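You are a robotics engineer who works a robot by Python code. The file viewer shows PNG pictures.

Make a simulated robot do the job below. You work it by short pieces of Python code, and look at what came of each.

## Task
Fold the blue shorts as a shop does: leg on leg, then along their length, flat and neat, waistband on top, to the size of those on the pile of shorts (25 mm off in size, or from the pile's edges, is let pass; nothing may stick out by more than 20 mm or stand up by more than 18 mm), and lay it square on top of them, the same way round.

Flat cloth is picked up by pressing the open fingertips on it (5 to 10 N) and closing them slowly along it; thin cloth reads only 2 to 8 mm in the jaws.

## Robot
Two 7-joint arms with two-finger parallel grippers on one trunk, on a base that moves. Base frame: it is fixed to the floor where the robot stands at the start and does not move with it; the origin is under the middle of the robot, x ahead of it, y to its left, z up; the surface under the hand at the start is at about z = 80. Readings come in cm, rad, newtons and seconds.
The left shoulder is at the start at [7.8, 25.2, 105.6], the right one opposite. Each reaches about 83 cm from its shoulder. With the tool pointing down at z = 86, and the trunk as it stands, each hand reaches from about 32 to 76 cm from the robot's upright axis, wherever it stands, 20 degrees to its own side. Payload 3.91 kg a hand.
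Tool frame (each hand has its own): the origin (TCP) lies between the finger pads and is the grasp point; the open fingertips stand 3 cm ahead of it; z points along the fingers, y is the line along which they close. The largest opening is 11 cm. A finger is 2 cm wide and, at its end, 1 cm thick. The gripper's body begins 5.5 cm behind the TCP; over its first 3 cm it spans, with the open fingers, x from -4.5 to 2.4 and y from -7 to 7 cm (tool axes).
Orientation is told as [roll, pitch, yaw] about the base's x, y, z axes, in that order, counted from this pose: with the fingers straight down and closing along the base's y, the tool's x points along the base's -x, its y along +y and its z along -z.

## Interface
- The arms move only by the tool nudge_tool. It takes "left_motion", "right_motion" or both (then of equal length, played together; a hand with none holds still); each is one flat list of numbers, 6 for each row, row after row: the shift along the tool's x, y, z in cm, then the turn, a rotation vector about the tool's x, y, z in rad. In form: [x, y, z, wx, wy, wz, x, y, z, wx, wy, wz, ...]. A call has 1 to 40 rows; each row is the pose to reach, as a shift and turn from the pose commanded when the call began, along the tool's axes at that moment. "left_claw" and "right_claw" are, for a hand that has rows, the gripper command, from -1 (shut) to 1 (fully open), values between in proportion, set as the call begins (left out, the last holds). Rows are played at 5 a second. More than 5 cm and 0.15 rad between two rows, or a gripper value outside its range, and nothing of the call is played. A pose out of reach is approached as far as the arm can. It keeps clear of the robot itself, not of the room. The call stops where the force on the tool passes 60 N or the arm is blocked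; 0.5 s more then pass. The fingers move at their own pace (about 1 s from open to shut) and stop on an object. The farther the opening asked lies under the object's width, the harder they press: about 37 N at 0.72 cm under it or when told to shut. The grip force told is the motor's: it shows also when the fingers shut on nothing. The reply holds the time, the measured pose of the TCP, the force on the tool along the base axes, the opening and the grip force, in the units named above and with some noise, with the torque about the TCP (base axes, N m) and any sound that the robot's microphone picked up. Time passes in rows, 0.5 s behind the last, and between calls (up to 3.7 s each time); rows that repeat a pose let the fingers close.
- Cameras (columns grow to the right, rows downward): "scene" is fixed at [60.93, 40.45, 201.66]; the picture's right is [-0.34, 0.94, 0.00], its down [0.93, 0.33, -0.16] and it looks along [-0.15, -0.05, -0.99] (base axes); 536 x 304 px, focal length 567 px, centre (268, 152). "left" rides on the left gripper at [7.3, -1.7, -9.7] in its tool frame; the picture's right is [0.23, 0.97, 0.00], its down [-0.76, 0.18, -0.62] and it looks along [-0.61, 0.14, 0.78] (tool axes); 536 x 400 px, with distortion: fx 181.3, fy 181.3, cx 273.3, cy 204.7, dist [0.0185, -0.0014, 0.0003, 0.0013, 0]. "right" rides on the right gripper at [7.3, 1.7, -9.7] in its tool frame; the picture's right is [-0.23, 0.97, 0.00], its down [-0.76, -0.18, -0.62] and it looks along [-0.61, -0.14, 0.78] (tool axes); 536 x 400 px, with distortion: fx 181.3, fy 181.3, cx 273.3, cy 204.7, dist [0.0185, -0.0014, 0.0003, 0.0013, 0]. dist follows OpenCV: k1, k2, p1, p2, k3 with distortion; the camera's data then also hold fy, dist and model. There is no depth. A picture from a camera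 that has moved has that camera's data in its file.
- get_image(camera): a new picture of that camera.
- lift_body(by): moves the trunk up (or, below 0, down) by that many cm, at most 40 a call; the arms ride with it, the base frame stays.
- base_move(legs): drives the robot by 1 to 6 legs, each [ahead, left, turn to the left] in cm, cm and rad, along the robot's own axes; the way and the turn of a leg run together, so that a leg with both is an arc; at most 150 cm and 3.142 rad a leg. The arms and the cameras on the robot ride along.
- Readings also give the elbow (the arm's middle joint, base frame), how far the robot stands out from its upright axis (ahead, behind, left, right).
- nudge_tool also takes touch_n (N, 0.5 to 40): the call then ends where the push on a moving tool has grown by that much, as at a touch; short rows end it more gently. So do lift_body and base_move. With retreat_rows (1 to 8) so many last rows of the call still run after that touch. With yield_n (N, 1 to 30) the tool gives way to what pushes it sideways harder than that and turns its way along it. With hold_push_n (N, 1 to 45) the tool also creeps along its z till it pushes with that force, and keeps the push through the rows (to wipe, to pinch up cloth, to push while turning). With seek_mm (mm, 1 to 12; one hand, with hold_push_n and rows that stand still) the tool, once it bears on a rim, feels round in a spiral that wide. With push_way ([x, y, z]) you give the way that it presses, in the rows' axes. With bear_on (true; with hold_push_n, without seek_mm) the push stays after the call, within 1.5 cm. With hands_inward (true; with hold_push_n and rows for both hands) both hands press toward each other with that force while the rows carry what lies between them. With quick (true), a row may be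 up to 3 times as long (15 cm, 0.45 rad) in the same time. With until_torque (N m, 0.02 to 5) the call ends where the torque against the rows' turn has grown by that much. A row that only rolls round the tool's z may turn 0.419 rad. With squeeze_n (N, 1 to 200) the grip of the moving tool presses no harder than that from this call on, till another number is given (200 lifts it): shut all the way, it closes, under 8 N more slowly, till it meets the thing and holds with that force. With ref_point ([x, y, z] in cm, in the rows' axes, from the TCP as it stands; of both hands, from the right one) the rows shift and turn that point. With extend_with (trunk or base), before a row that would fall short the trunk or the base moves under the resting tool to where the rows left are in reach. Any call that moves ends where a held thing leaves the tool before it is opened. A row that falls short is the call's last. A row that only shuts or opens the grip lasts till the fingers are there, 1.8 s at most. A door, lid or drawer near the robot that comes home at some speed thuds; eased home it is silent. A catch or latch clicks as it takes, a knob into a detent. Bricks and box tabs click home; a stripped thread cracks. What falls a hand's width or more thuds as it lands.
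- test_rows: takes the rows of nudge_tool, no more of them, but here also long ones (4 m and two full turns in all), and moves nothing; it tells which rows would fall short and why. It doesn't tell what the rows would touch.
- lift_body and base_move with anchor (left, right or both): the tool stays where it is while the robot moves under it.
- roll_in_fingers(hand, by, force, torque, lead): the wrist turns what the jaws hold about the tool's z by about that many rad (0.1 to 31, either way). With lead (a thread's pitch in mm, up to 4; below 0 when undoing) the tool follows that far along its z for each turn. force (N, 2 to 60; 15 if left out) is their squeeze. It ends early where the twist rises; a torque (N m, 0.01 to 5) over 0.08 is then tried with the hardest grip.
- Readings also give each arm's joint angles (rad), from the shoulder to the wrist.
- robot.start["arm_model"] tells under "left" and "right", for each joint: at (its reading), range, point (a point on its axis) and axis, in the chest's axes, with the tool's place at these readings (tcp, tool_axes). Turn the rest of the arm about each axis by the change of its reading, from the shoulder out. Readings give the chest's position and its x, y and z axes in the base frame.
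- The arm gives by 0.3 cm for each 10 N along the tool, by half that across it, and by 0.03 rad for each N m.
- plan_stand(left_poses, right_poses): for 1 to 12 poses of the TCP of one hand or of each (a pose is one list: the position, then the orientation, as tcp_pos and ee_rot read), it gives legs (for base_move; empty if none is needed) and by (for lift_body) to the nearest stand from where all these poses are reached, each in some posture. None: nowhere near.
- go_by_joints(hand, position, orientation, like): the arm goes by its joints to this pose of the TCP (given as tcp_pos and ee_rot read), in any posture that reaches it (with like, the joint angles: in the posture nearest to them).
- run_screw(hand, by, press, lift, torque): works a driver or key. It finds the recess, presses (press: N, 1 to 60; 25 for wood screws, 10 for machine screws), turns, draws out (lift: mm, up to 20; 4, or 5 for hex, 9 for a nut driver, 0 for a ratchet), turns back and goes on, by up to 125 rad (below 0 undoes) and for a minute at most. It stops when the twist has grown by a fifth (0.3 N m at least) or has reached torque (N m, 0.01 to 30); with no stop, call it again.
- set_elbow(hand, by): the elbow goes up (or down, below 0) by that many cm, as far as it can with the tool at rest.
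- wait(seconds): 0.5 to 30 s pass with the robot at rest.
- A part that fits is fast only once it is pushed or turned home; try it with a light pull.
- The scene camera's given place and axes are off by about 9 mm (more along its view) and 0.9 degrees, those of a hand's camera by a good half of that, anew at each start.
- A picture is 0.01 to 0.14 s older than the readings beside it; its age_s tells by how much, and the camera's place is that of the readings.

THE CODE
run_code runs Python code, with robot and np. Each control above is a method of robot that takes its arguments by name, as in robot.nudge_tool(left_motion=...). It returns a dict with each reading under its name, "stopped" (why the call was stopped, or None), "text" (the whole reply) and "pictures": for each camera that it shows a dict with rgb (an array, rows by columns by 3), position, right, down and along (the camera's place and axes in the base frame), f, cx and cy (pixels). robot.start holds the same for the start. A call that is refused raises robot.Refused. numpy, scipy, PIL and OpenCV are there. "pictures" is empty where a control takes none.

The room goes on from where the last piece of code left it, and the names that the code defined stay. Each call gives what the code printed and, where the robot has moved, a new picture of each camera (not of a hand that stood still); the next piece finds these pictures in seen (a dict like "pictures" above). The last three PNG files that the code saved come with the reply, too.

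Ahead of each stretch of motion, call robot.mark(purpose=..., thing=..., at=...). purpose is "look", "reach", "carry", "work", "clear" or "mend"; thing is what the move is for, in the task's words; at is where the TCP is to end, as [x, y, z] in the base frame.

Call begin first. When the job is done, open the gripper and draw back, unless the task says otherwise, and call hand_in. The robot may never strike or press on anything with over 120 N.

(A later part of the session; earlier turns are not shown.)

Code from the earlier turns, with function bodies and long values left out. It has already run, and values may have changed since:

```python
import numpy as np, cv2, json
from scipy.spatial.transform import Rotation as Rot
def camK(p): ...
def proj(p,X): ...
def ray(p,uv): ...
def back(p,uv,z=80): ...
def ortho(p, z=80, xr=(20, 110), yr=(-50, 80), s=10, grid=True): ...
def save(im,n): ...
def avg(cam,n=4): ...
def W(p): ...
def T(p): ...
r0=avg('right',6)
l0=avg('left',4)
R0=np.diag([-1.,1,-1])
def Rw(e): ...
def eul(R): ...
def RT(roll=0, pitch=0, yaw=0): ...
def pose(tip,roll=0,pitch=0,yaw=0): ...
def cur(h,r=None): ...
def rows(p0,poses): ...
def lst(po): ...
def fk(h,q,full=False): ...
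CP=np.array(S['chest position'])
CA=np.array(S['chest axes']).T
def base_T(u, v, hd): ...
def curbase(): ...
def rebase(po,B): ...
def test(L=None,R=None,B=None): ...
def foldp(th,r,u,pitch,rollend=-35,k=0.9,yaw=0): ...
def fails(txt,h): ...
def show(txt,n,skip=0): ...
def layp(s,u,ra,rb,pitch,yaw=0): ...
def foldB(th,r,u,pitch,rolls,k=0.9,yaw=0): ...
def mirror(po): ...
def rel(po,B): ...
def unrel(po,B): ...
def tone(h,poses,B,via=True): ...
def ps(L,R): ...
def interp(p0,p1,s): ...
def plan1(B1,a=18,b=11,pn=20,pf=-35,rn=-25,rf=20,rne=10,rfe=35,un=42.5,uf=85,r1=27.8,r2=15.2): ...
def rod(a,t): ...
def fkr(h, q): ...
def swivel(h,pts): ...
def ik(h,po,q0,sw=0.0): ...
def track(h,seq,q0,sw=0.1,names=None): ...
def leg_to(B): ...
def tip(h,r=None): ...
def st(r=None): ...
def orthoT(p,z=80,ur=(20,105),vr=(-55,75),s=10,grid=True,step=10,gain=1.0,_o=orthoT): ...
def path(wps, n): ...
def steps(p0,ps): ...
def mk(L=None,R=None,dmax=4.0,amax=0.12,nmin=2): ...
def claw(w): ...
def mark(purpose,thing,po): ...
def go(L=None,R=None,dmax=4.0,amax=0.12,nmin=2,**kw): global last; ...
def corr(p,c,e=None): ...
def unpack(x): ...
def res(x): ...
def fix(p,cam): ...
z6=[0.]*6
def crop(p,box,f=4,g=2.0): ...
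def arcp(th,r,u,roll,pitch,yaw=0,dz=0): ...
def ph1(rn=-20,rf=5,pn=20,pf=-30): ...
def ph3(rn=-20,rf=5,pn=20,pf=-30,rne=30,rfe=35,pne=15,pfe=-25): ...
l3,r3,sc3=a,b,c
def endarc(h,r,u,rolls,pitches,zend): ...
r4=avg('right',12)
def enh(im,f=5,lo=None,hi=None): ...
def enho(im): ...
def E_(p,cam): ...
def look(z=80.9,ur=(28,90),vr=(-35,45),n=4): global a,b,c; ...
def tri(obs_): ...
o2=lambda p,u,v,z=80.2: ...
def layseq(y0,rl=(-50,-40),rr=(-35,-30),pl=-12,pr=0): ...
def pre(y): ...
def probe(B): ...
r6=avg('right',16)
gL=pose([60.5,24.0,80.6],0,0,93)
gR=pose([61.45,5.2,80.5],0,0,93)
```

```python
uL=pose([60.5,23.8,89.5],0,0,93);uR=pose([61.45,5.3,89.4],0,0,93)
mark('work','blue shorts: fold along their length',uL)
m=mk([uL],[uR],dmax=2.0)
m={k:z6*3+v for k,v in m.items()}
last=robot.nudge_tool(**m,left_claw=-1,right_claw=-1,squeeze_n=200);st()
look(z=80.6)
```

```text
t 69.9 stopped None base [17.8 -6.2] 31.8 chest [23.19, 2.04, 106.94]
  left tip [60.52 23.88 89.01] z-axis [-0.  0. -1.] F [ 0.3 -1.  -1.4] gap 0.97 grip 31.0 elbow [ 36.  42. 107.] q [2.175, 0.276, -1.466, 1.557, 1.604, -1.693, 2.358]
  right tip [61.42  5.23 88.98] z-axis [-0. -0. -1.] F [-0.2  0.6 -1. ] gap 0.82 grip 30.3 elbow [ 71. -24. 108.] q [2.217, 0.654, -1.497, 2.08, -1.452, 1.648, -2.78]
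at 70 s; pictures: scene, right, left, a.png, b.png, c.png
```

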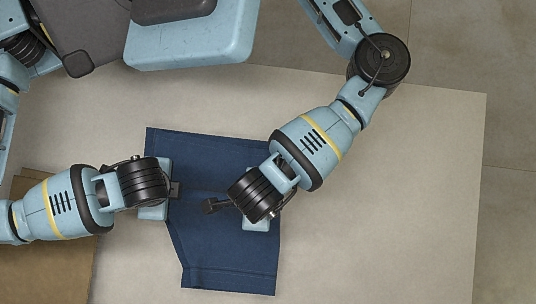

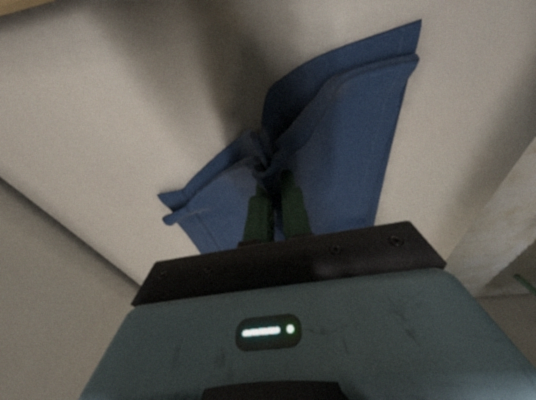

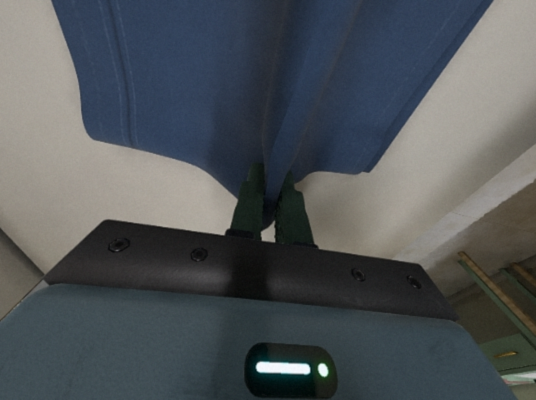

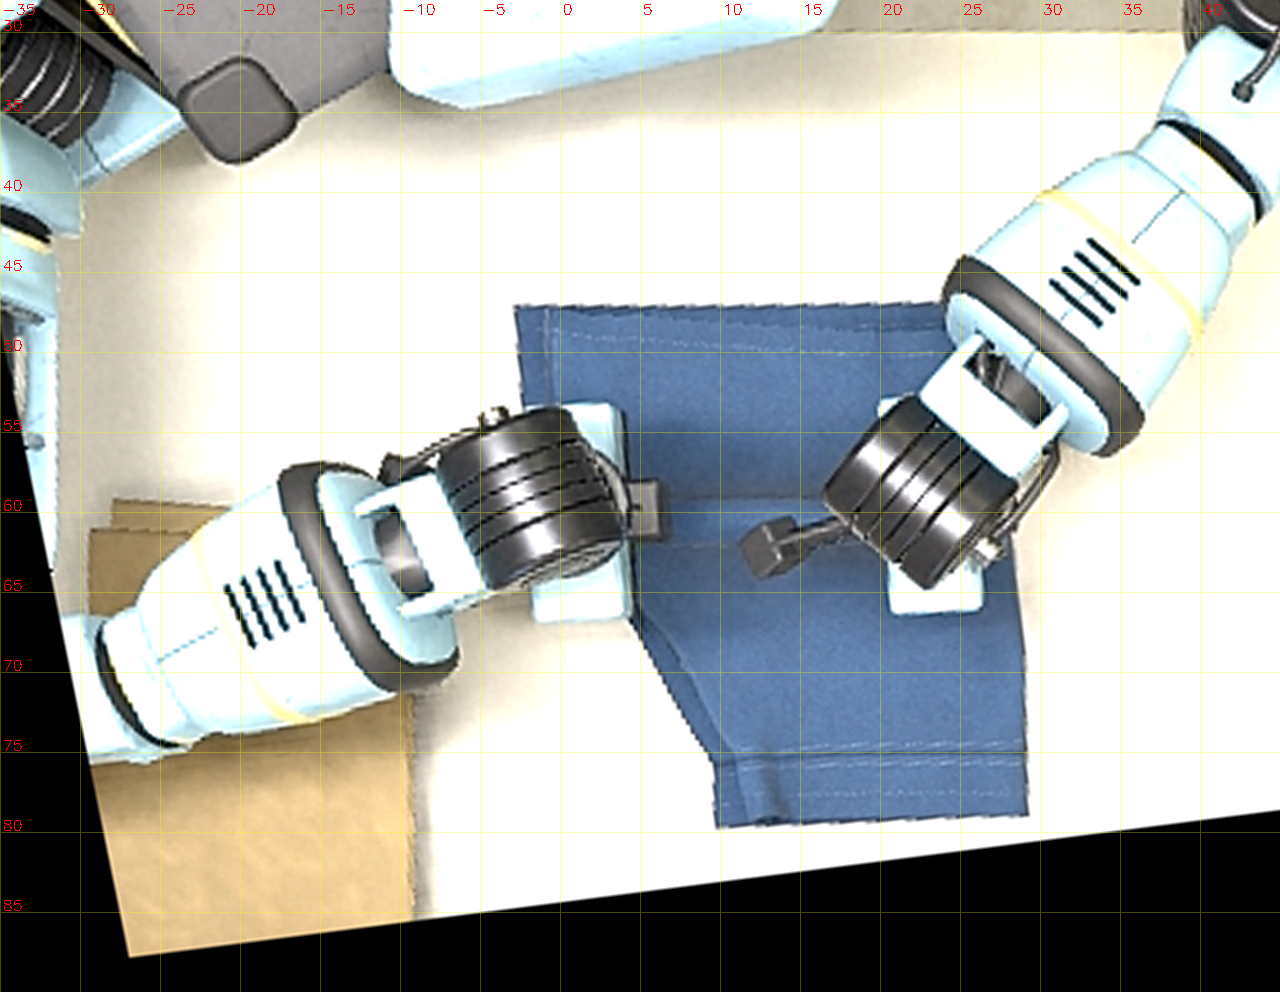

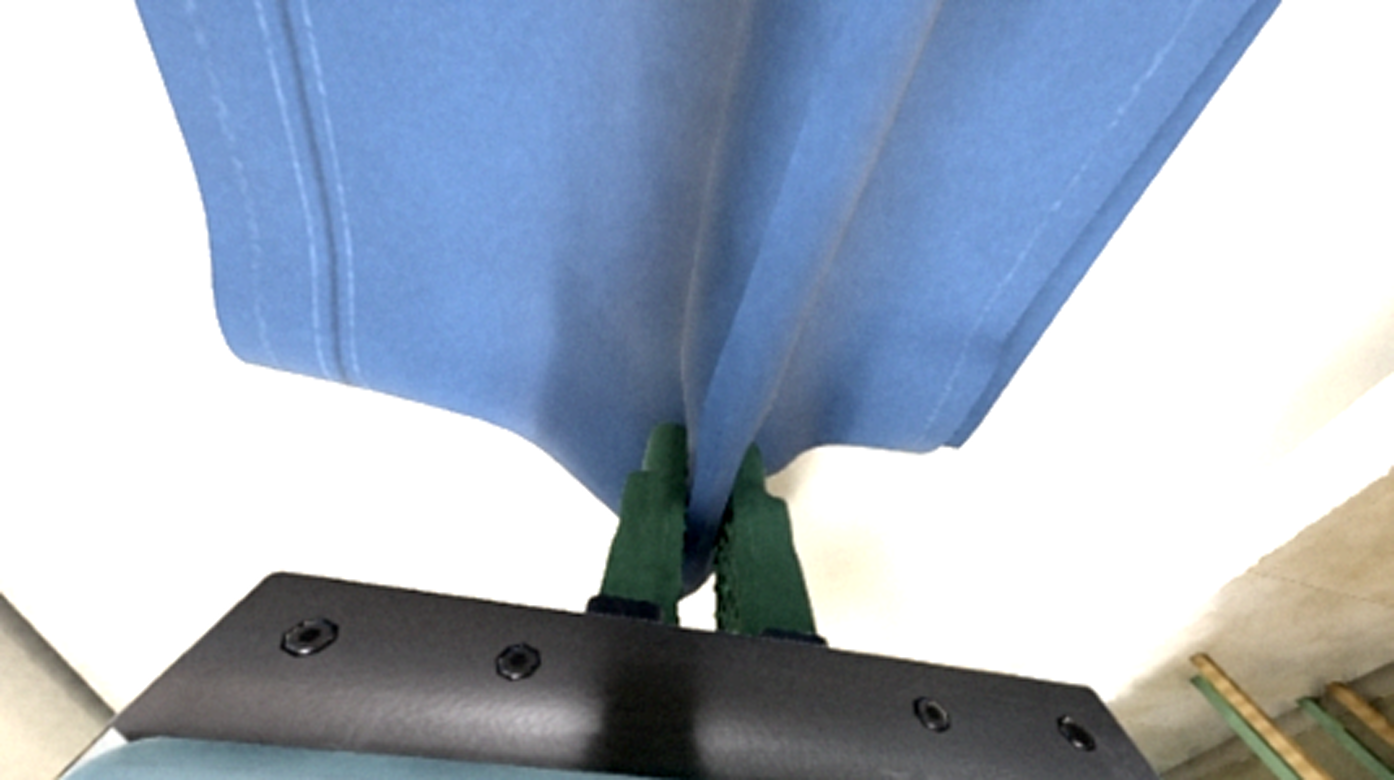

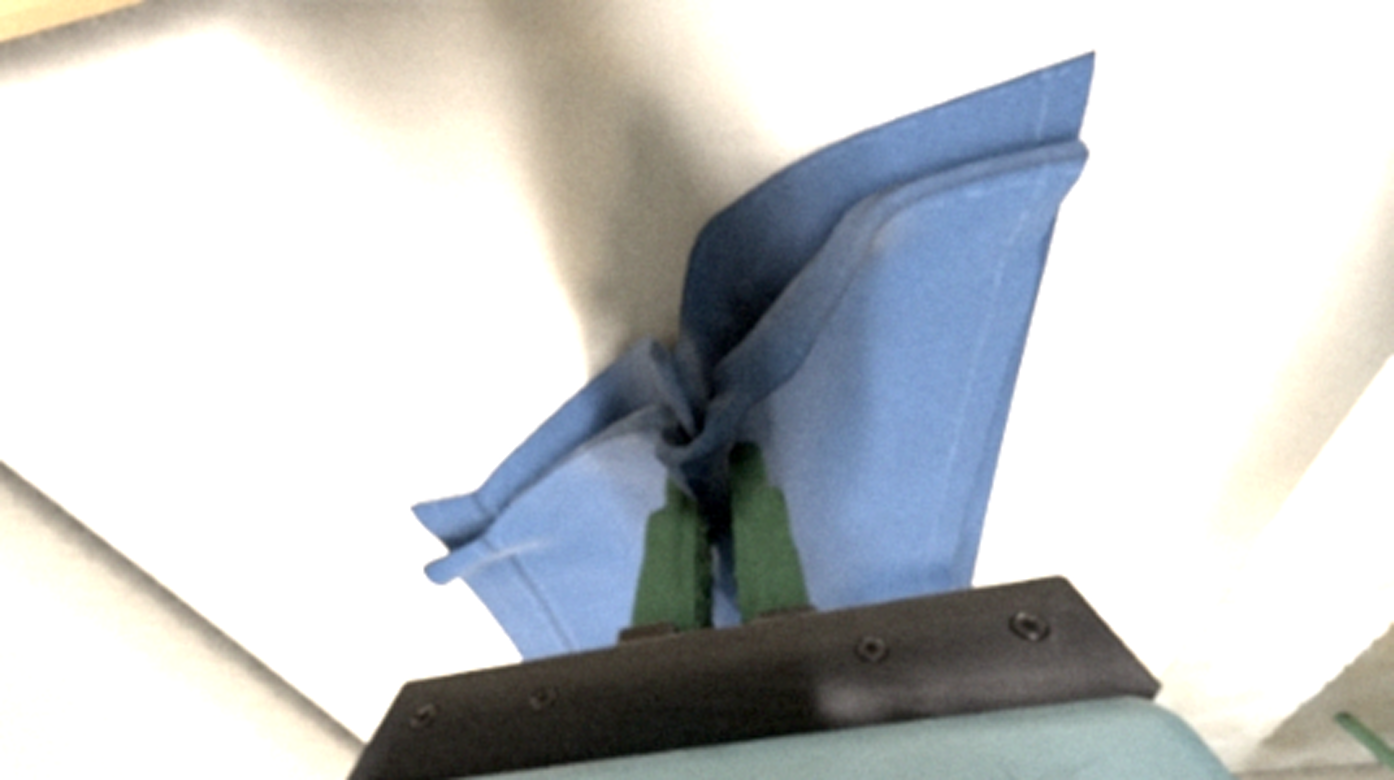

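```python
save(np.hstack([orthoT(fix(p,cam),z=79.8,s=9,ur=(20,110),vr=(-70,-20),step=5,gain=1.3) for p,cam in ((r0,'right'),(l0,'left'),(l3,'left'),(r4,'right'))]),'a.png')
print(np.degrees(swivel('right',fkr('right',last['right_joint angles'])[2])),np.degrees(swivel('left',fkr('left',last['left_joint angles'])[2])))
def elbow(h,po,Bq,sw):
    q,e=ik(h,rel(po,Bq),last[h+'_joint angles'],sw);pts=fkr(h,q)[2]
    return T(Bq[0]@pts[3]+Bq[1]).round(1),q.round(2),round(e,1)
for B in [(21.5,5,-28),(22,10,-35),(22,8,-32),(22,0,-20),(22,4,-22)]:
  for rr in (-35,-45):
    Bq=base_T(*B);L2,R2=layseq(0,rr=(rr,-30))
    print(B,rr,[elbow('right',R2[0],Bq,sw) for sw in (0.15,0.5)])
```

```text
-0.9143950942733227 -3.55573761667492
(21.5, 5, -28) -35 [(array([ 40.5, -40.9, 117.6]), array([ 2.51,  0.28, -1.58,  1.36, -1.79,  2.05, -2.71]), np.float64(0.0)), (array([ 38.8, -38.8, 123.1]), array([ 2.73,  0.24, -1.92,  1.36, -1.52,  1.82, -2.69]), np.float64(0.0))]
(21.5, 5, -28) -45 [(array([ 41.6, -40.2, 116.4]), array([ 2.47,  0.25, -1.58,  1.41, -1.96,  2.14, -2.7 ]), np.float64(0.0)), (array([ 39.9, -38.1, 122.2]), array([ 2.7 ,  0.21, -1.9 ,  1.41, -1.67,  1.91, -2.63]), np.float64(0.0))]
(22, 10, -35) -35 [(array([ 38.1, -35.2, 117.1]), array([ 2.49,  0.17, -1.58,  1.16, -1.87,  1.95, -2.91]), np.float64(0.0)), (array([ 36.9, -33.2, 121.8]), array([ 2.68,  0.13, -1.91,  1.16, -1.57,  1.75, -2.88]), np.float64(0.0))]
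(22, 10, -35) -45 [(array([ 38.8, -34.9, 116. ]), array([ 2.46,  0.15, -1.58,  1.24, -2.04,  2.02, -2.87]), np.float64(0.0)), (array([ 37.6, -32.9, 121.1]), array([ 2.65,  0.11, -1.9 ,  1.24, -1.74,  1.82, -2.8 ]), np.float64(0.0))]
(22, 8, -32) -35 [(array([ 39. , -37.8, 117.4]), array([ 2.5 ,  0.23, -1.58,  1.26, -1.83,  1.99, -2.82]), np.float64(0.0)), (array([ 37.6, -35.8, 122.5]), array([ 2.7 ,  0.19, -1.92,  1.26, -1.55,  1.78, -2.79]), np.float64(0.0))]
(22, 8, -32) -45 [(array([ 39.9, -37.4, 116.2]), array([ 2.47,  0.2 , -1.58,  1.33, -2.01,  2.07, -2.8 ]), np.float64(0.0)), (array([ 38.5, -35.3, 121.7]), array([ 2.67,  0.17, -1.9 ,  1.33, -1.71,  1.86, -2.73]), np.float64(0.0))]
(22, 0, -20) -35 [(array([ 44.4, -46.4, 118. ]), array([ 2.54,  0.42, -1.59,  1.57, -1.67,  2.14, -2.48]), np.float64(0.0)), (array([ 41.9, -44.1, 124.3]), array([ 2.8 ,  0.37, -1.94,  1.57, -1.44,  1.88, -2.48]), np.float64(0.0))]
(22, 0, -20) -45 [(array([ 45.9, -45.2, 116.8]), array([ 2.5 ,  0.37, -1.58,  1.61, -1.82,  2.25, -2.47]), np.float64(0.0)), (array([ 43.5, -43.1, 123.4]), array([ 2.75,  0.32, -1.92,  1.61, -1.57,  1.99, -2.44]), np.float64(0.0))]
(22, 4, -22) -35 [(array([ 42.3, -43.7, 117.9]), array([ 2.55,  0.44, -1.61,  1.53, -1.73,  2.09, -2.6 ]), np.float64(0.0)), (array([ 40.1, -41.4, 124. ]), array([ 2.79,  0.39, -1.97,  1.53, -1.48,  1.84, -2.59]), np.float64(0.0))]
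(22, 4, -22) -45 [(array([ 43.6, -42.9, 116.7]), array([ 2.5 ,  0.4 , -1.6 ,  1.57, -1.89,  2.19, -2.58]), np.float64(0.0)), (array([ 41.6, -40.6, 123.2]), array([ 2.75,  0.35, -1.95,  1.57, -1.62,  1.94, -2.53]), np.float64(0.0))]
at 70 s; pictures: a.png
```

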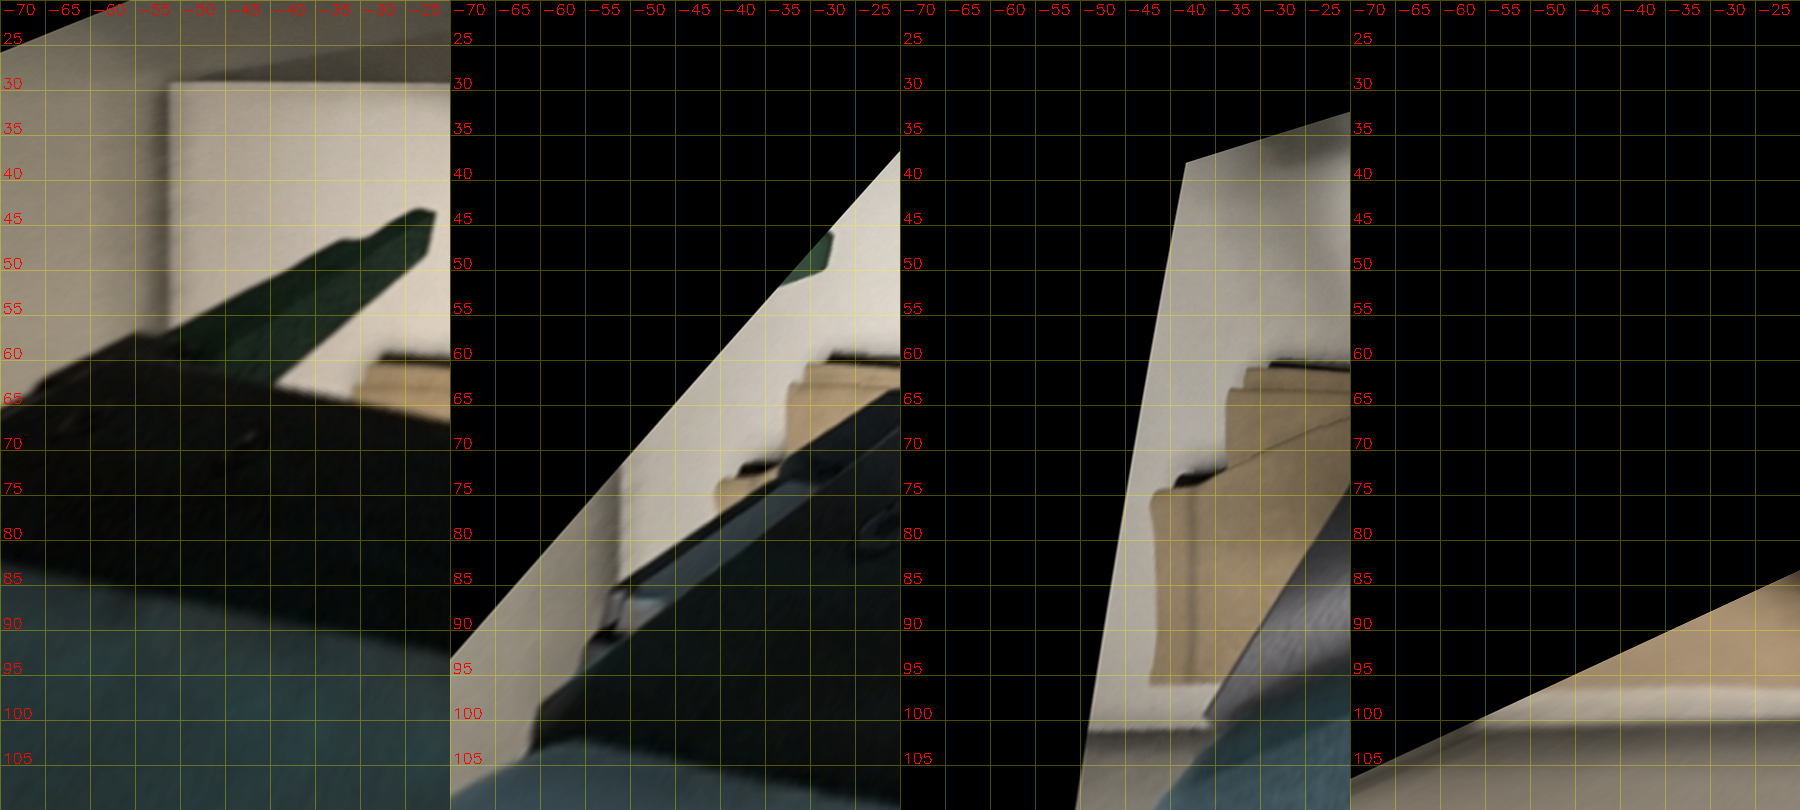

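```python
mark('work','blue shorts: fold along their length',pose([60.5,23.8,99],0,0,93))
last=robot.lift_body(by=10);st();print(last['text'])
```

```text
t 71.7 stopped None base [17.8 -6.2] 31.8 chest [21.75, 0.69, 116.5]
  left tip [60.54 23.82 98.89] z-axis [-0.01  0.   -1.  ] F [-0.1 -0.3 -0.9] gap 0.97 grip 30.7 elbow [ 36.  38. 109.] q [1.756, 0.159, -1.054, 1.471, 1.251, -2.009, 2.25]
  right tip [61.49  5.29 98.89] z-axis [-0. -0. -1.] F [-0.2  0.1 -0.9] gap 0.82 grip 30.0 elbow [ 69. -23. 112.] q [1.838, 0.599, -1.21, 2.011, -1.58, 1.868, -2.824]
time: 71.7
left_tcp_pos: [54.17, 36.06, 101.89]
left_ee_rot: [0.007, -0.005, 1.841]
left_force: [0.0, -0.3, -0.9]
left_moment: [-0.03, -0.04, 0.01]
left_finger_gap: 0.97
left_grip_force: 30.7
left_joint angles: [1.756, 0.159, -1.054, 1.471, 1.251, -2.009, 2.25]
left_elbow: [27.2, 44.6, 108.92]
right_tcp_pos: [59.0, 18.16, 101.89]
right_ee_rot: [0.005, 0.0, 1.836]
right_force: [-0.2, 0.1, -0.9]
right_moment: [0.05, -0.01, -0.01]
right_finger_gap: 0.82
right_grip_force: 30.0
right_joint angles: [1.838, 0.599, -1.21, 2.011, -1.58, 1.868, -2.824]
right_elbow: [72.7, -8.0, 111.91]
trunk travel left (down, up): [-41.9, 9.6]
robot x, y, heading: [18.76, -2.33, 0.767]
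stands out: [58.0, 28.0, 35.0, 49.0]
chest position: [21.75, 0.69, 116.5]
chest axes: [[0.6535, 0.6294, -0.4203], [-0.6937, 0.7203, 0.0], [0.3028, 0.2916, 0.9074]]
stops so far: 1
at 72 s; pictures: scene, right, left
```

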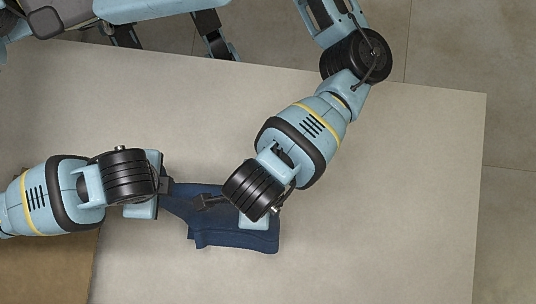

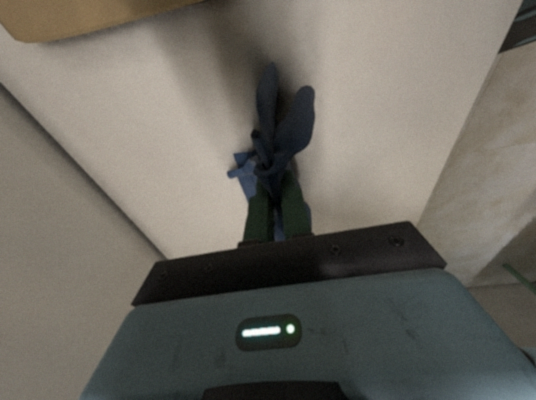

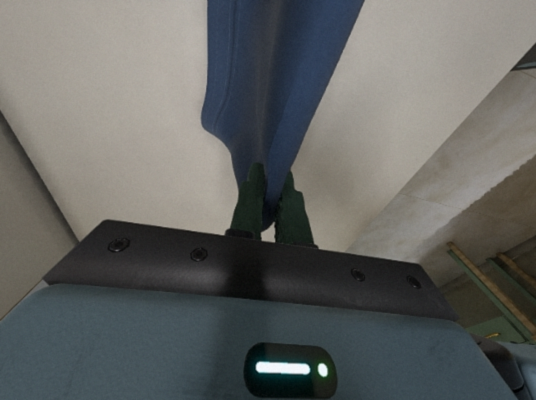

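```python
def upd_chest():
    global CP,CA
    Rc,tc=curbase();CP=Rc.T@(np.array(last['chest position'])-tc);CA=Rc.T@np.array(last['chest axes']).T
upd_chest();print(CP)
def robpose(c,ang,z,roll=(0,0),pit=(0,0)):
    # pair centre c (robot frame), ang: direction right->left hand (deg, robot frame)
    d=np.array([np.cos(np.radians(ang)),np.sin(np.radians(ang)),0]);out=[]
    for s,ro,pi in zip((1,-1),roll,pit):
        R=Rot.from_euler('z',ang,degrees=True).as_matrix()@Rot.from_euler('x',ro,degrees=True).as_matrix()@Rot.from_euler('y',pi,degrees=True).as_matrix()@R0
        t=np.array([c[0],c[1],z])+s*9.25*d
        out.append(unrel((t-3*R[:,2],R),curbase()))
    return out
def layseq(y0=0,rl=(-45,-40),rr=(-35,-35),pl=-10,pr=0,uL=86.0,uR=67.5):
    vz=[(-38.5,105.5),(-31,99),(-23.5,93.5),(-12.5,84.6)]
    L=[pose([uL,v,z],rl[0]+(rl[1]-rl[0])*i/3,pl,y0) for i,(v,z) in enumerate(vz)]
    R=[pose([uR,v,z],rr[0]+(rr[1]-rr[0])*i/3,pr,y0) for i,(v,z) in enumerate(vz)]
    return L,R
mid=robpose((52,-3),42,109,(-12,-12))
for B in [(22,9,-34),(24,9,-34),(26,9,-34),(24,6,-28),(26,8,-30),(26,12,-36),(24,4,-25),(26,5,-25),(28,10,-30)]:
    L2,R2=layseq();Bq=base_T(*B)
    print(B,show(test([mid[0]]+[rebase(p,Bq) for p in L2],[mid[1]]+[rebase(p,Bq) for p in R2]),5),elbow('right',R2[0],Bq,0.1)[0],elbow('right',rebase(mid[1],curbase()) if 0 else unrel(rel(mid[1],curbase()),Bq),Bq,0.1)[0])
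```

```text
[4.24860227e+00 9.93920937e-02 1.16500000e+02]
(22, 9, -34) l:.x... the arm is stretched         r:....x the arm would meet the robot  [ 38.4 -36.1 121.3] [ 31.9 -40.7 125.9]
(24, 9, -34) l:.....                              r:.....                               [ 39.  -37.6 121.5] [ 33.9 -40.7 125.9]
(26, 9, -34) l:.....                              r:.....                               [ 39.6 -39.  121.7] [ 35.9 -40.7 125.9]
(24, 6, -28) l:.....                              r:.....                               [ 41.2 -41.9 121.8] [ 39.  -42.4 125.9]
(26, 8, -30) l:.....                              r:.....                               [ 40.7 -41.1 121.8] [ 39.3 -40.9 125.9]
(26, 12, -36) l:.....                              r:.....                               [ 38.4 -36.1 121.5] [ 34.2 -38.1 125.9]
(24, 4, -25) l:.....                              r:.....                               [ 42.6 -44.  121.9] [ 41.6 -43.6 125.9]
(26, 5, -25) l:.....                              r:.....                               [ 43.  -44.6 122. ] [ 43.6 -42.6 125.9]
(28, 10, -30) l:.....                              r:.....                               [ 40.6 -40.9 121.9] [ 41.3 -38.9 125.9]
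at 73 s; pictures: scene
```

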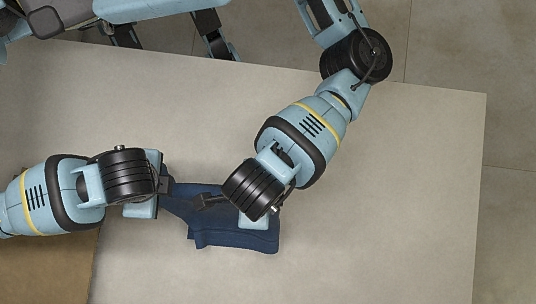

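```python
mid=robpose((53,0),41,109,(-12,-12))
B3=base_T(25.5,11,-34)
L2,R2=layseq()
print(show(test([mid[0]]+[rebase(p,B3) for p in L2],[mid[1]]+[rebase(p,B3) for p in R2]),5))
up=[(cur(h)[0]+[0,0,5.5],cur(h)[1]) for h in ('left','right')]
up=[interp(u_,(m_[0]-[0,0,4.5],m_[1]),0.15) for u_,m_ in zip(up,mid)]
mark('carry','blue shorts',L2[0])
go(L=[up[0],mid[0]],R=[up[1],mid[1]],dmax=2.2,amax=0.06)
print(np.linalg.norm(tip('left')-tip('right')),leg_to(B3))
```

```text
l:.....                              r:.....                              
t 75.6 stopped None base [17.8 -6.2] 31.8 chest [21.74, 0.69, 116.52]
  left tip [ 65.68  30.57 109.04] z-axis [ 0.2  -0.06 -0.98] F [-0.1 -1.3 -1.4] gap 0.97 grip 29.8 elbow [ 34.  41. 120.] q [2.126, 0.291, -1.292, 1.253, 1.562, -1.695, 1.693]
  right tip [ 60.1   12.81 109.03] z-axis [ 0.2  -0.06 -0.98] F [ 0.2  0.9 -1.2] gap 0.82 grip 30.0 elbow [ 66. -15. 128.] q [2.4, 0.316, -1.587, 1.749, -1.342, 1.747, -2.44]
18.617339156153474 [7.7334111705203075, 18.377350126460172, -1.147658115677382]
at 76 s; pictures: scene, right, left
```

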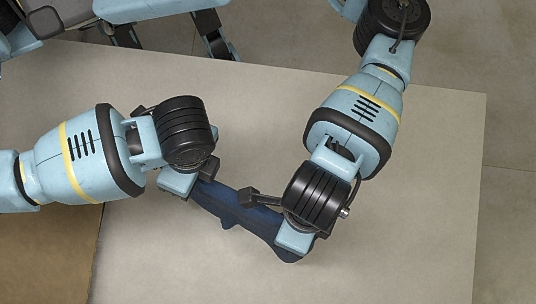

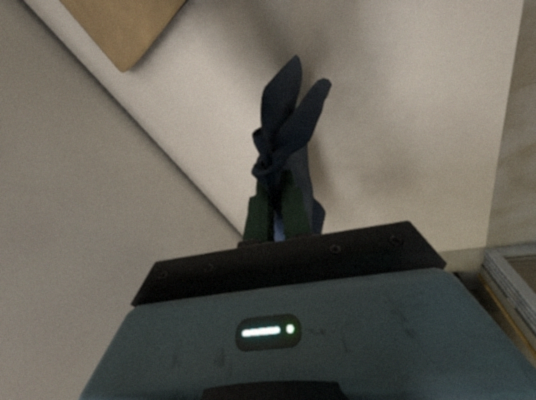

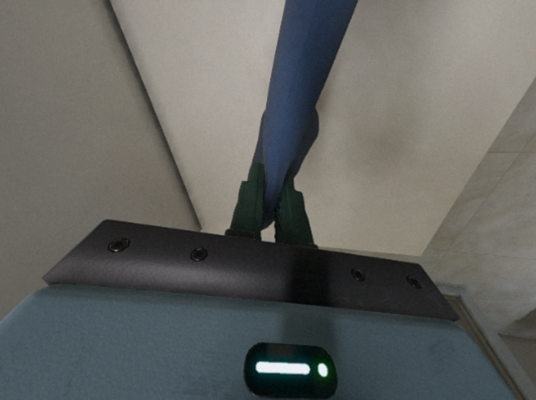

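```python
last=robot.base_move(legs=[leg_to(B3)]);st()
a=avg('left',6);b=avg('right',6);c=avg('scene',4)
l7,r7,sc7=a,b,c
save(orthoT(fix(a,'left'),z=83,s=22,ur=(52,100),vr=(-50,5),step=2,gain=1.4),'a.png')
save(orthoT(fix(b,'right'),z=83,s=22,ur=(52,100),vr=(-50,5),step=2,gain=1.4),'b.png')
save(orthoT(fix(c,'scene'),z=83,s=22,ur=(42,90),vr=(-40,15),step=2,gain=1.3),'c.png')
```

```text
t 81.5 stopped None base [25.7 11.4] -33.3 chest [26.33, 14.8, 116.55]
  left tip [ 78.86 -16.6  109.12] z-axis [ 0.02 -0.21 -0.98] F [-1.1 -0.3 -1.5] gap 0.97 grip 29.8 elbow [ 75.  17. 121.] q [2.124, 0.291, -1.29, 1.251, 1.562, -1.695, 1.686]
  right tip [ 60.45 -19.07 109.1 ] z-axis [ 0.03 -0.21 -0.98] F [ 0.6 -0.1 -1.3] gap 0.78 grip 28.5 elbow [ 38. -36. 128.] q [2.4, 0.314, -1.585, 1.747, -1.342, 1.749, -2.442]
at 83 s; pictures: scene, right, left, a.png, b.png, c.png
```

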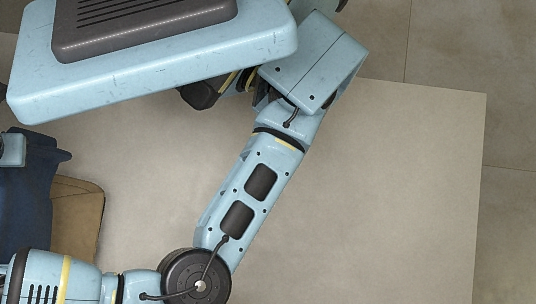

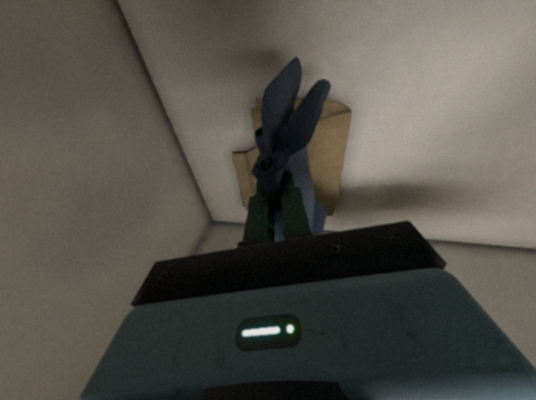

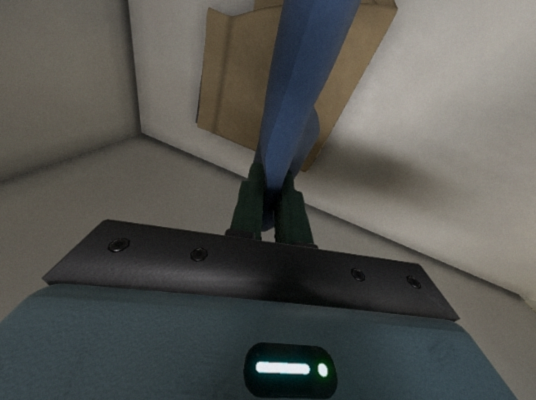

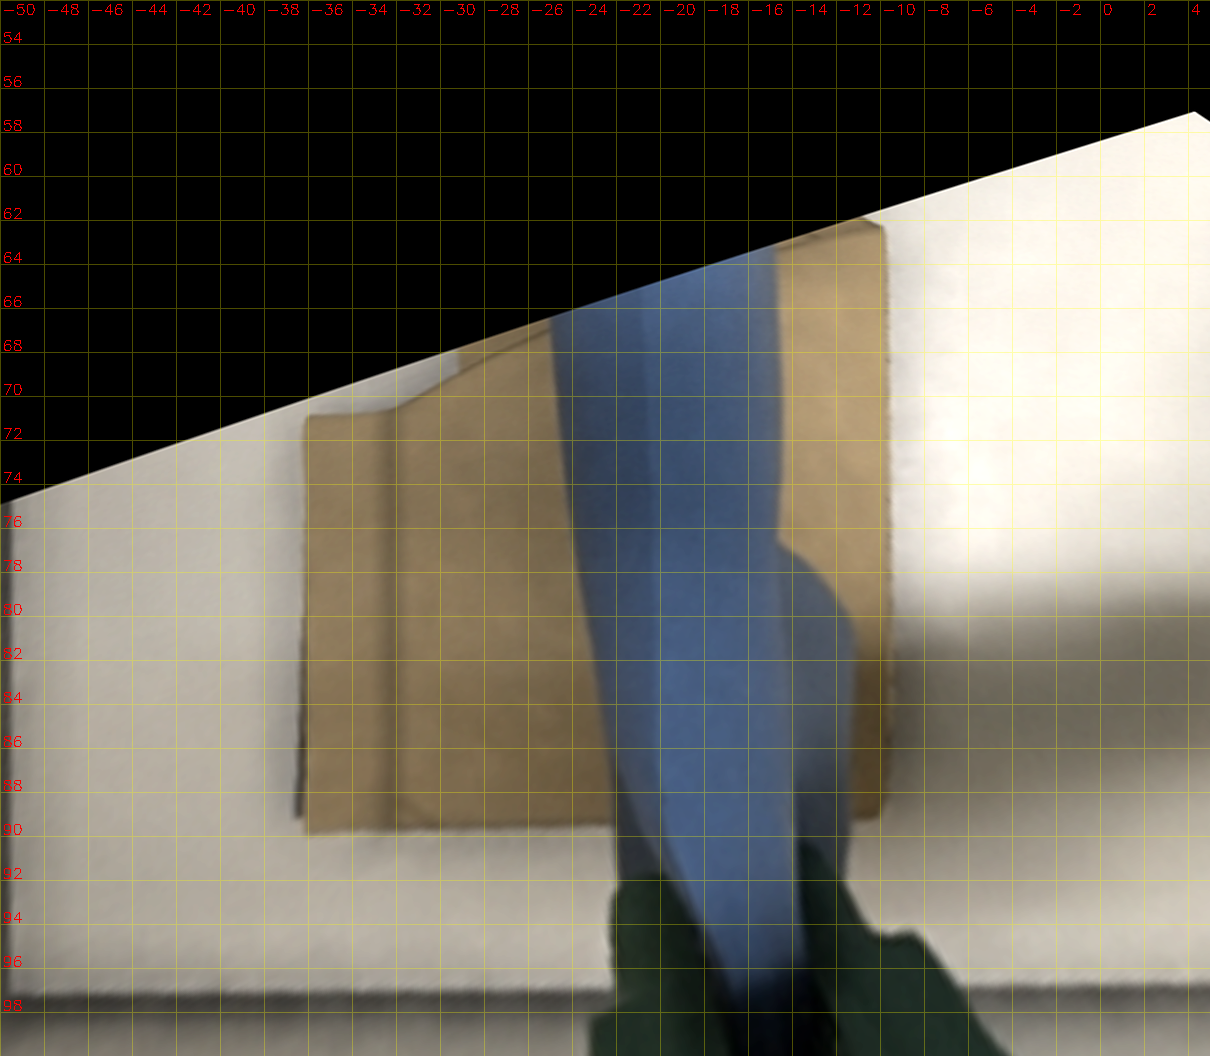

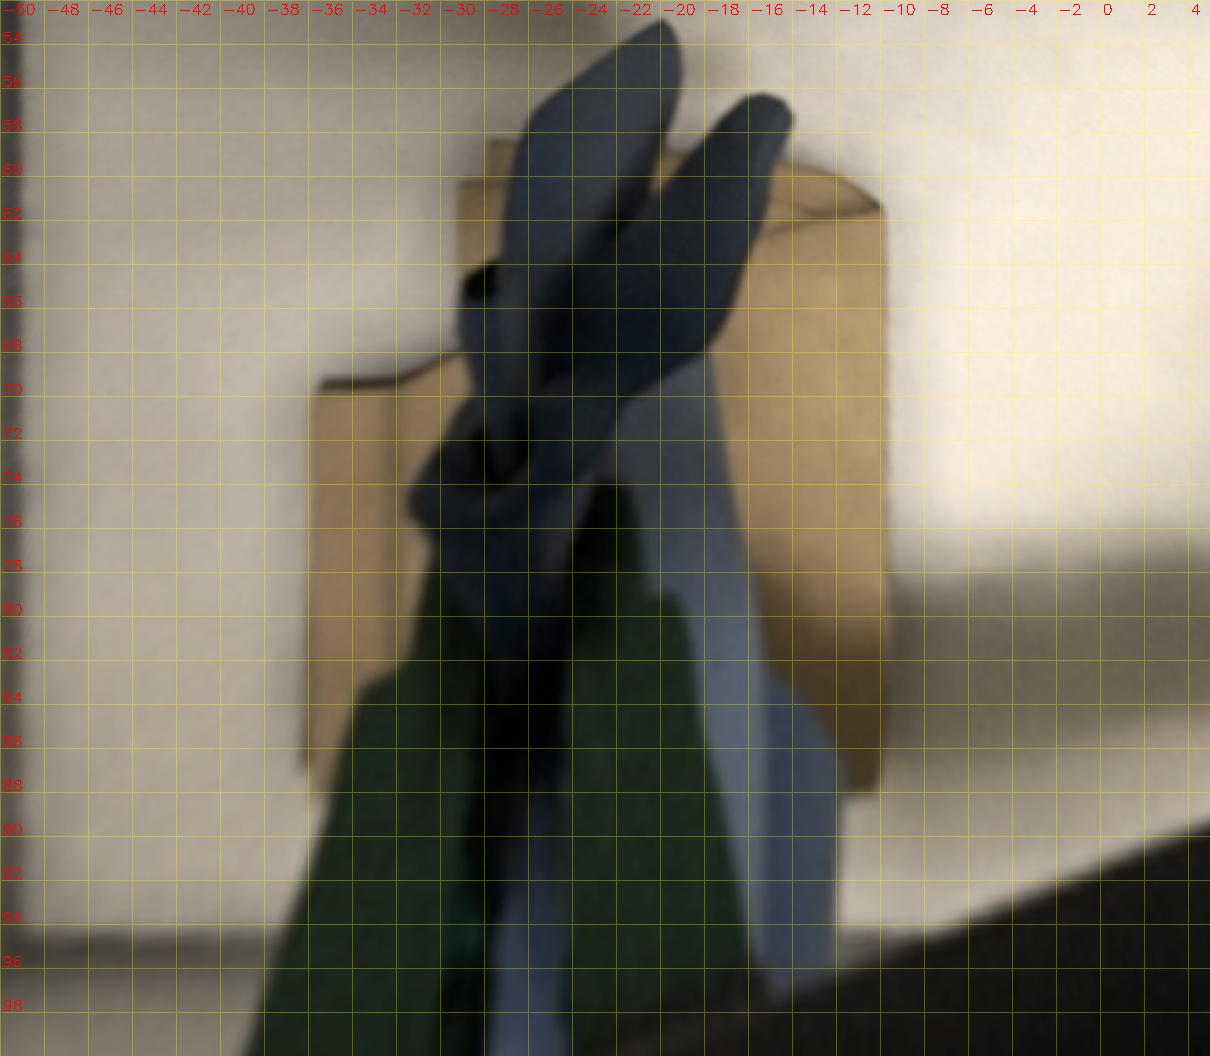

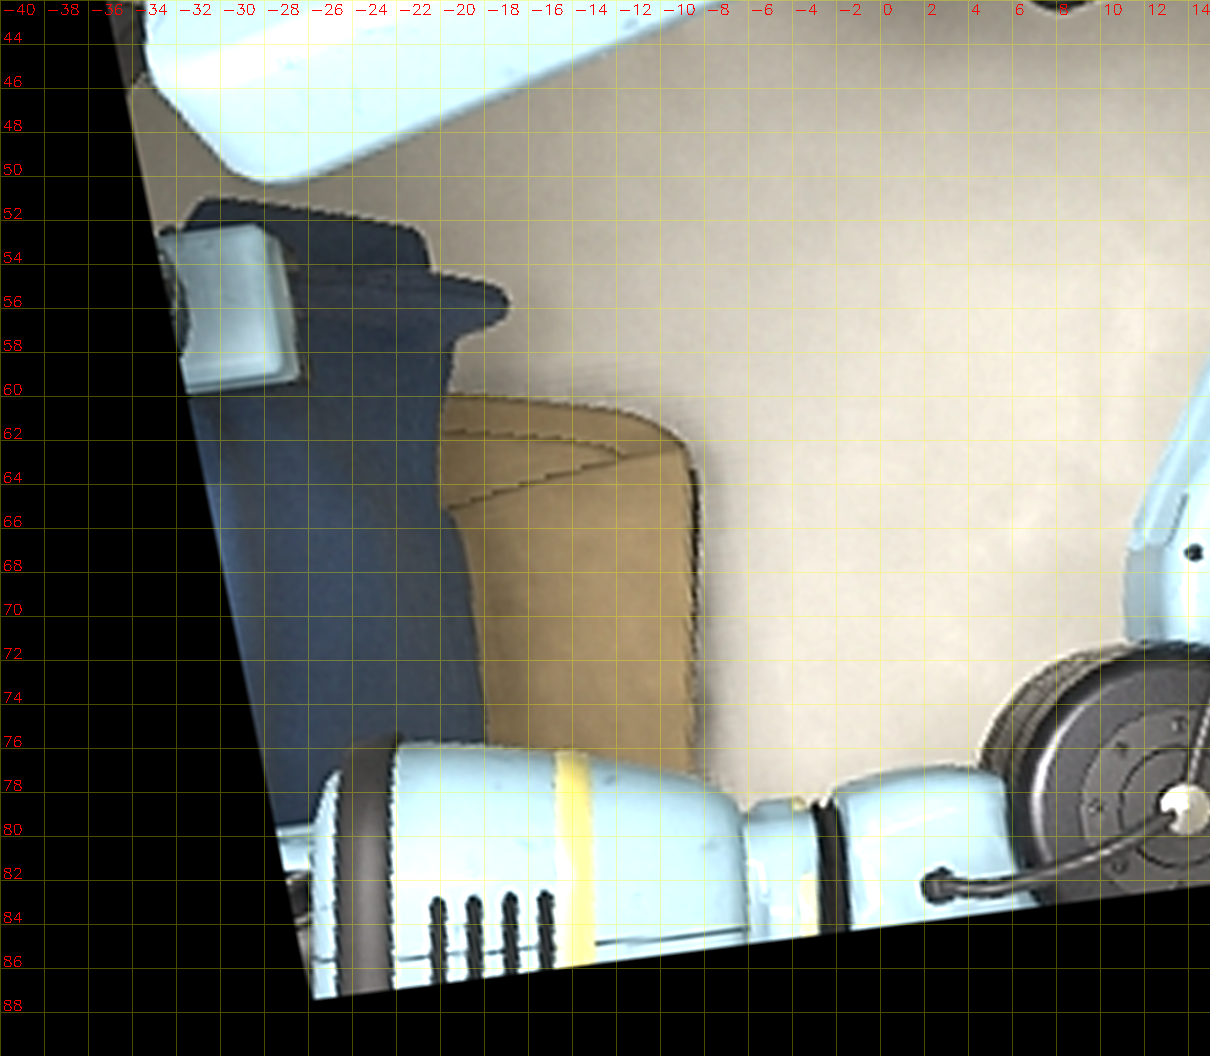

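```python
upd_chest()
uL,uR=85.15,66.6
def lp(v,z,rl=-42,rr=-38,pl=-8,pr=0,du=0,dv=0): return pose([uL+du,v+dv,z],rl,pl,0),pose([uR+du,v-dv,z],rr,pr,0)
seq=[lp(-32,108,-32,-28,-5),lp(-39.5,104.5),lp(-37,100),lp(-29,97.5),lp(-21,91),lp(-13.6,84.8,-42,-35)]
print(test([s[0] for s in seq],[s[1] for s in seq]))
for s in seq: print(elbow('right',s[1],curbase(),0.3))
```

```text
left hand would fall short: row 2, 3 (row 2: the arm would meet the robot's body; short by 6.2 cm and 0.14 rad; another posture of the arm reaches the last pose; with extend_with the robot looks for a place from which the rows are in reach)
(array([ 38.9, -35.2, 127.3]), array([ 2.38,  0.28, -1.76,  1.44, -1.62,  1.79, -2.64]), np.float64(0.0))
(array([ 38. , -37.3, 124.5]), array([ 2.3 ,  0.34, -1.83,  1.45, -1.86,  1.76, -2.69]), np.float64(0.0))
(array([ 39.2, -36.8, 122.3]), array([ 2.23,  0.31, -1.85,  1.49, -1.89,  1.74, -2.59]), np.float64(0.0))
(array([ 42.4, -33.6, 121.2]), array([ 2.19,  0.17, -1.84,  1.54, -1.86,  1.8 , -2.4 ]), np.float64(0.0))
(array([ 46.1, -28.7, 117.5]), array([ 2.09, -0.01, -1.89,  1.5 , -1.86,  1.79, -2.22]), np.float64(0.0))
(array([ 48.4, -23.2, 114.1]), array([ 1.99, -0.19, -1.96,  1.39, -1.84,  1.71, -2.11]), np.float64(0.0))
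at 83 s; pictures: scene
```

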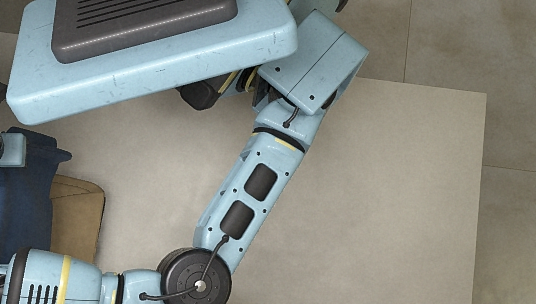

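```python
for vt in (-39.5,-38,-36.5):
  for rl,pl in [(-45,-10),(-50,-10),(-55,-10),(-55,-5),(-50,-18),(-60,-10)]:
    seq=[lp(-32,108,rl+10,-30,pl/2),lp(vt,104.5,rl,-40,pl),lp(vt+2.5,100,rl,-40,pl),lp(-29,97.5,rl+3,-40,pl),lp(-21,91),lp(-13.6,84.8,-42,-35,-4)]
    m=mk([s[0] for s in seq],[s[1] for s in seq],4.5,0.14)
    t=robot.test_rows(**m)['text']
    print(vt,rl,pl,t[:150].replace('\n',' | '))
```

```text
-39.5 -45 -10 left hand would fall short: row 7 (row 7: the arm would meet the robot's body; short by 2.4 cm and 0.052 rad; another posture of the arm reaches the l
-39.5 -50 -10 every row is in reach
-39.5 -55 -10 every row is in reach
-39.5 -55 -5 every row is in reach
-39.5 -50 -18 every row is in reach
-39.5 -60 -10 every row is in reach
-38 -45 -10 every row is in reach
-38 -50 -10 every row is in reach
-38 -55 -10 every row is in reach
-38 -55 -5 every row is in reach
-38 -50 -18 every row is in reach
-38 -60 -10 every row is in reach
-36.5 -45 -10 every row is in reach
-36.5 -50 -10 every row is in reach
-36.5 -55 -10 every row is in reach
-36.5 -55 -5 every row is in reach
-36.5 -50 -18 every row is in reach
-36.5 -60 -10 every row is in reach
at 83 s; pictures: scene
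```

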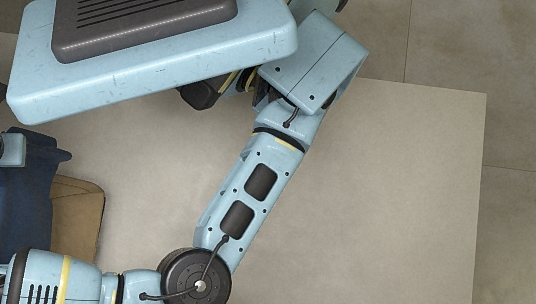

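```python
seq=[lp(-31,108.3,-38,-30,-4),lp(-39,105,-52,-43,-6)]
mark('carry','blue shorts',seq[-1][0])
go(L=[s[0] for s in seq],R=[s[1] for s in seq],dmax=2.4,amax=0.07)
def look2(n=5,z=83.5):
    global a,b,c
    a=avg('left',n);b=avg('right',n);c=avg('scene',3)
    f=lambda p:cv2.resize(np.clip(255*(p['rgb'][0:290,60:536]/255.*1.7)**0.75,0,255).astype(np.uint8),None,fx=3,fy=3,interpolation=cv2.INTER_CUBIC)
    save(f(a),'a.png');save(f(b),'b.png')
    save(orthoT(fix(c,'scene'),z=z,s=22,ur=(50,90),vr=(-36,4),step=2,gain=1.5),'c.png')
look2()
```

```text
t 85.9 stopped None base [25.7 11.4] -33.3 chest [26.38, 14.85, 116.55]
  left tip [ 85.14 -38.97 105.02] z-axis [ 0.11 -0.79 -0.61] F [-0.6 -0.1 -0.9] gap 0.86 grip 26.0 elbow [ 67.   5. 115.] q [1.946, -0.155, -1.087, 0.438, 1.426, -0.857, 1.07]
  right tip [ 66.64 -38.99 104.98] z-axis [-0.   -0.68 -0.73] F [ 0.4 -0.1 -0.6] gap 0.78 grip 27.9 elbow [ 39. -35. 127.] q [2.409, 0.278, -2.0, 1.471, -1.794, 1.695, -2.62]
at 87 s; pictures: scene, right, left, a.png, b.png, c.png
```

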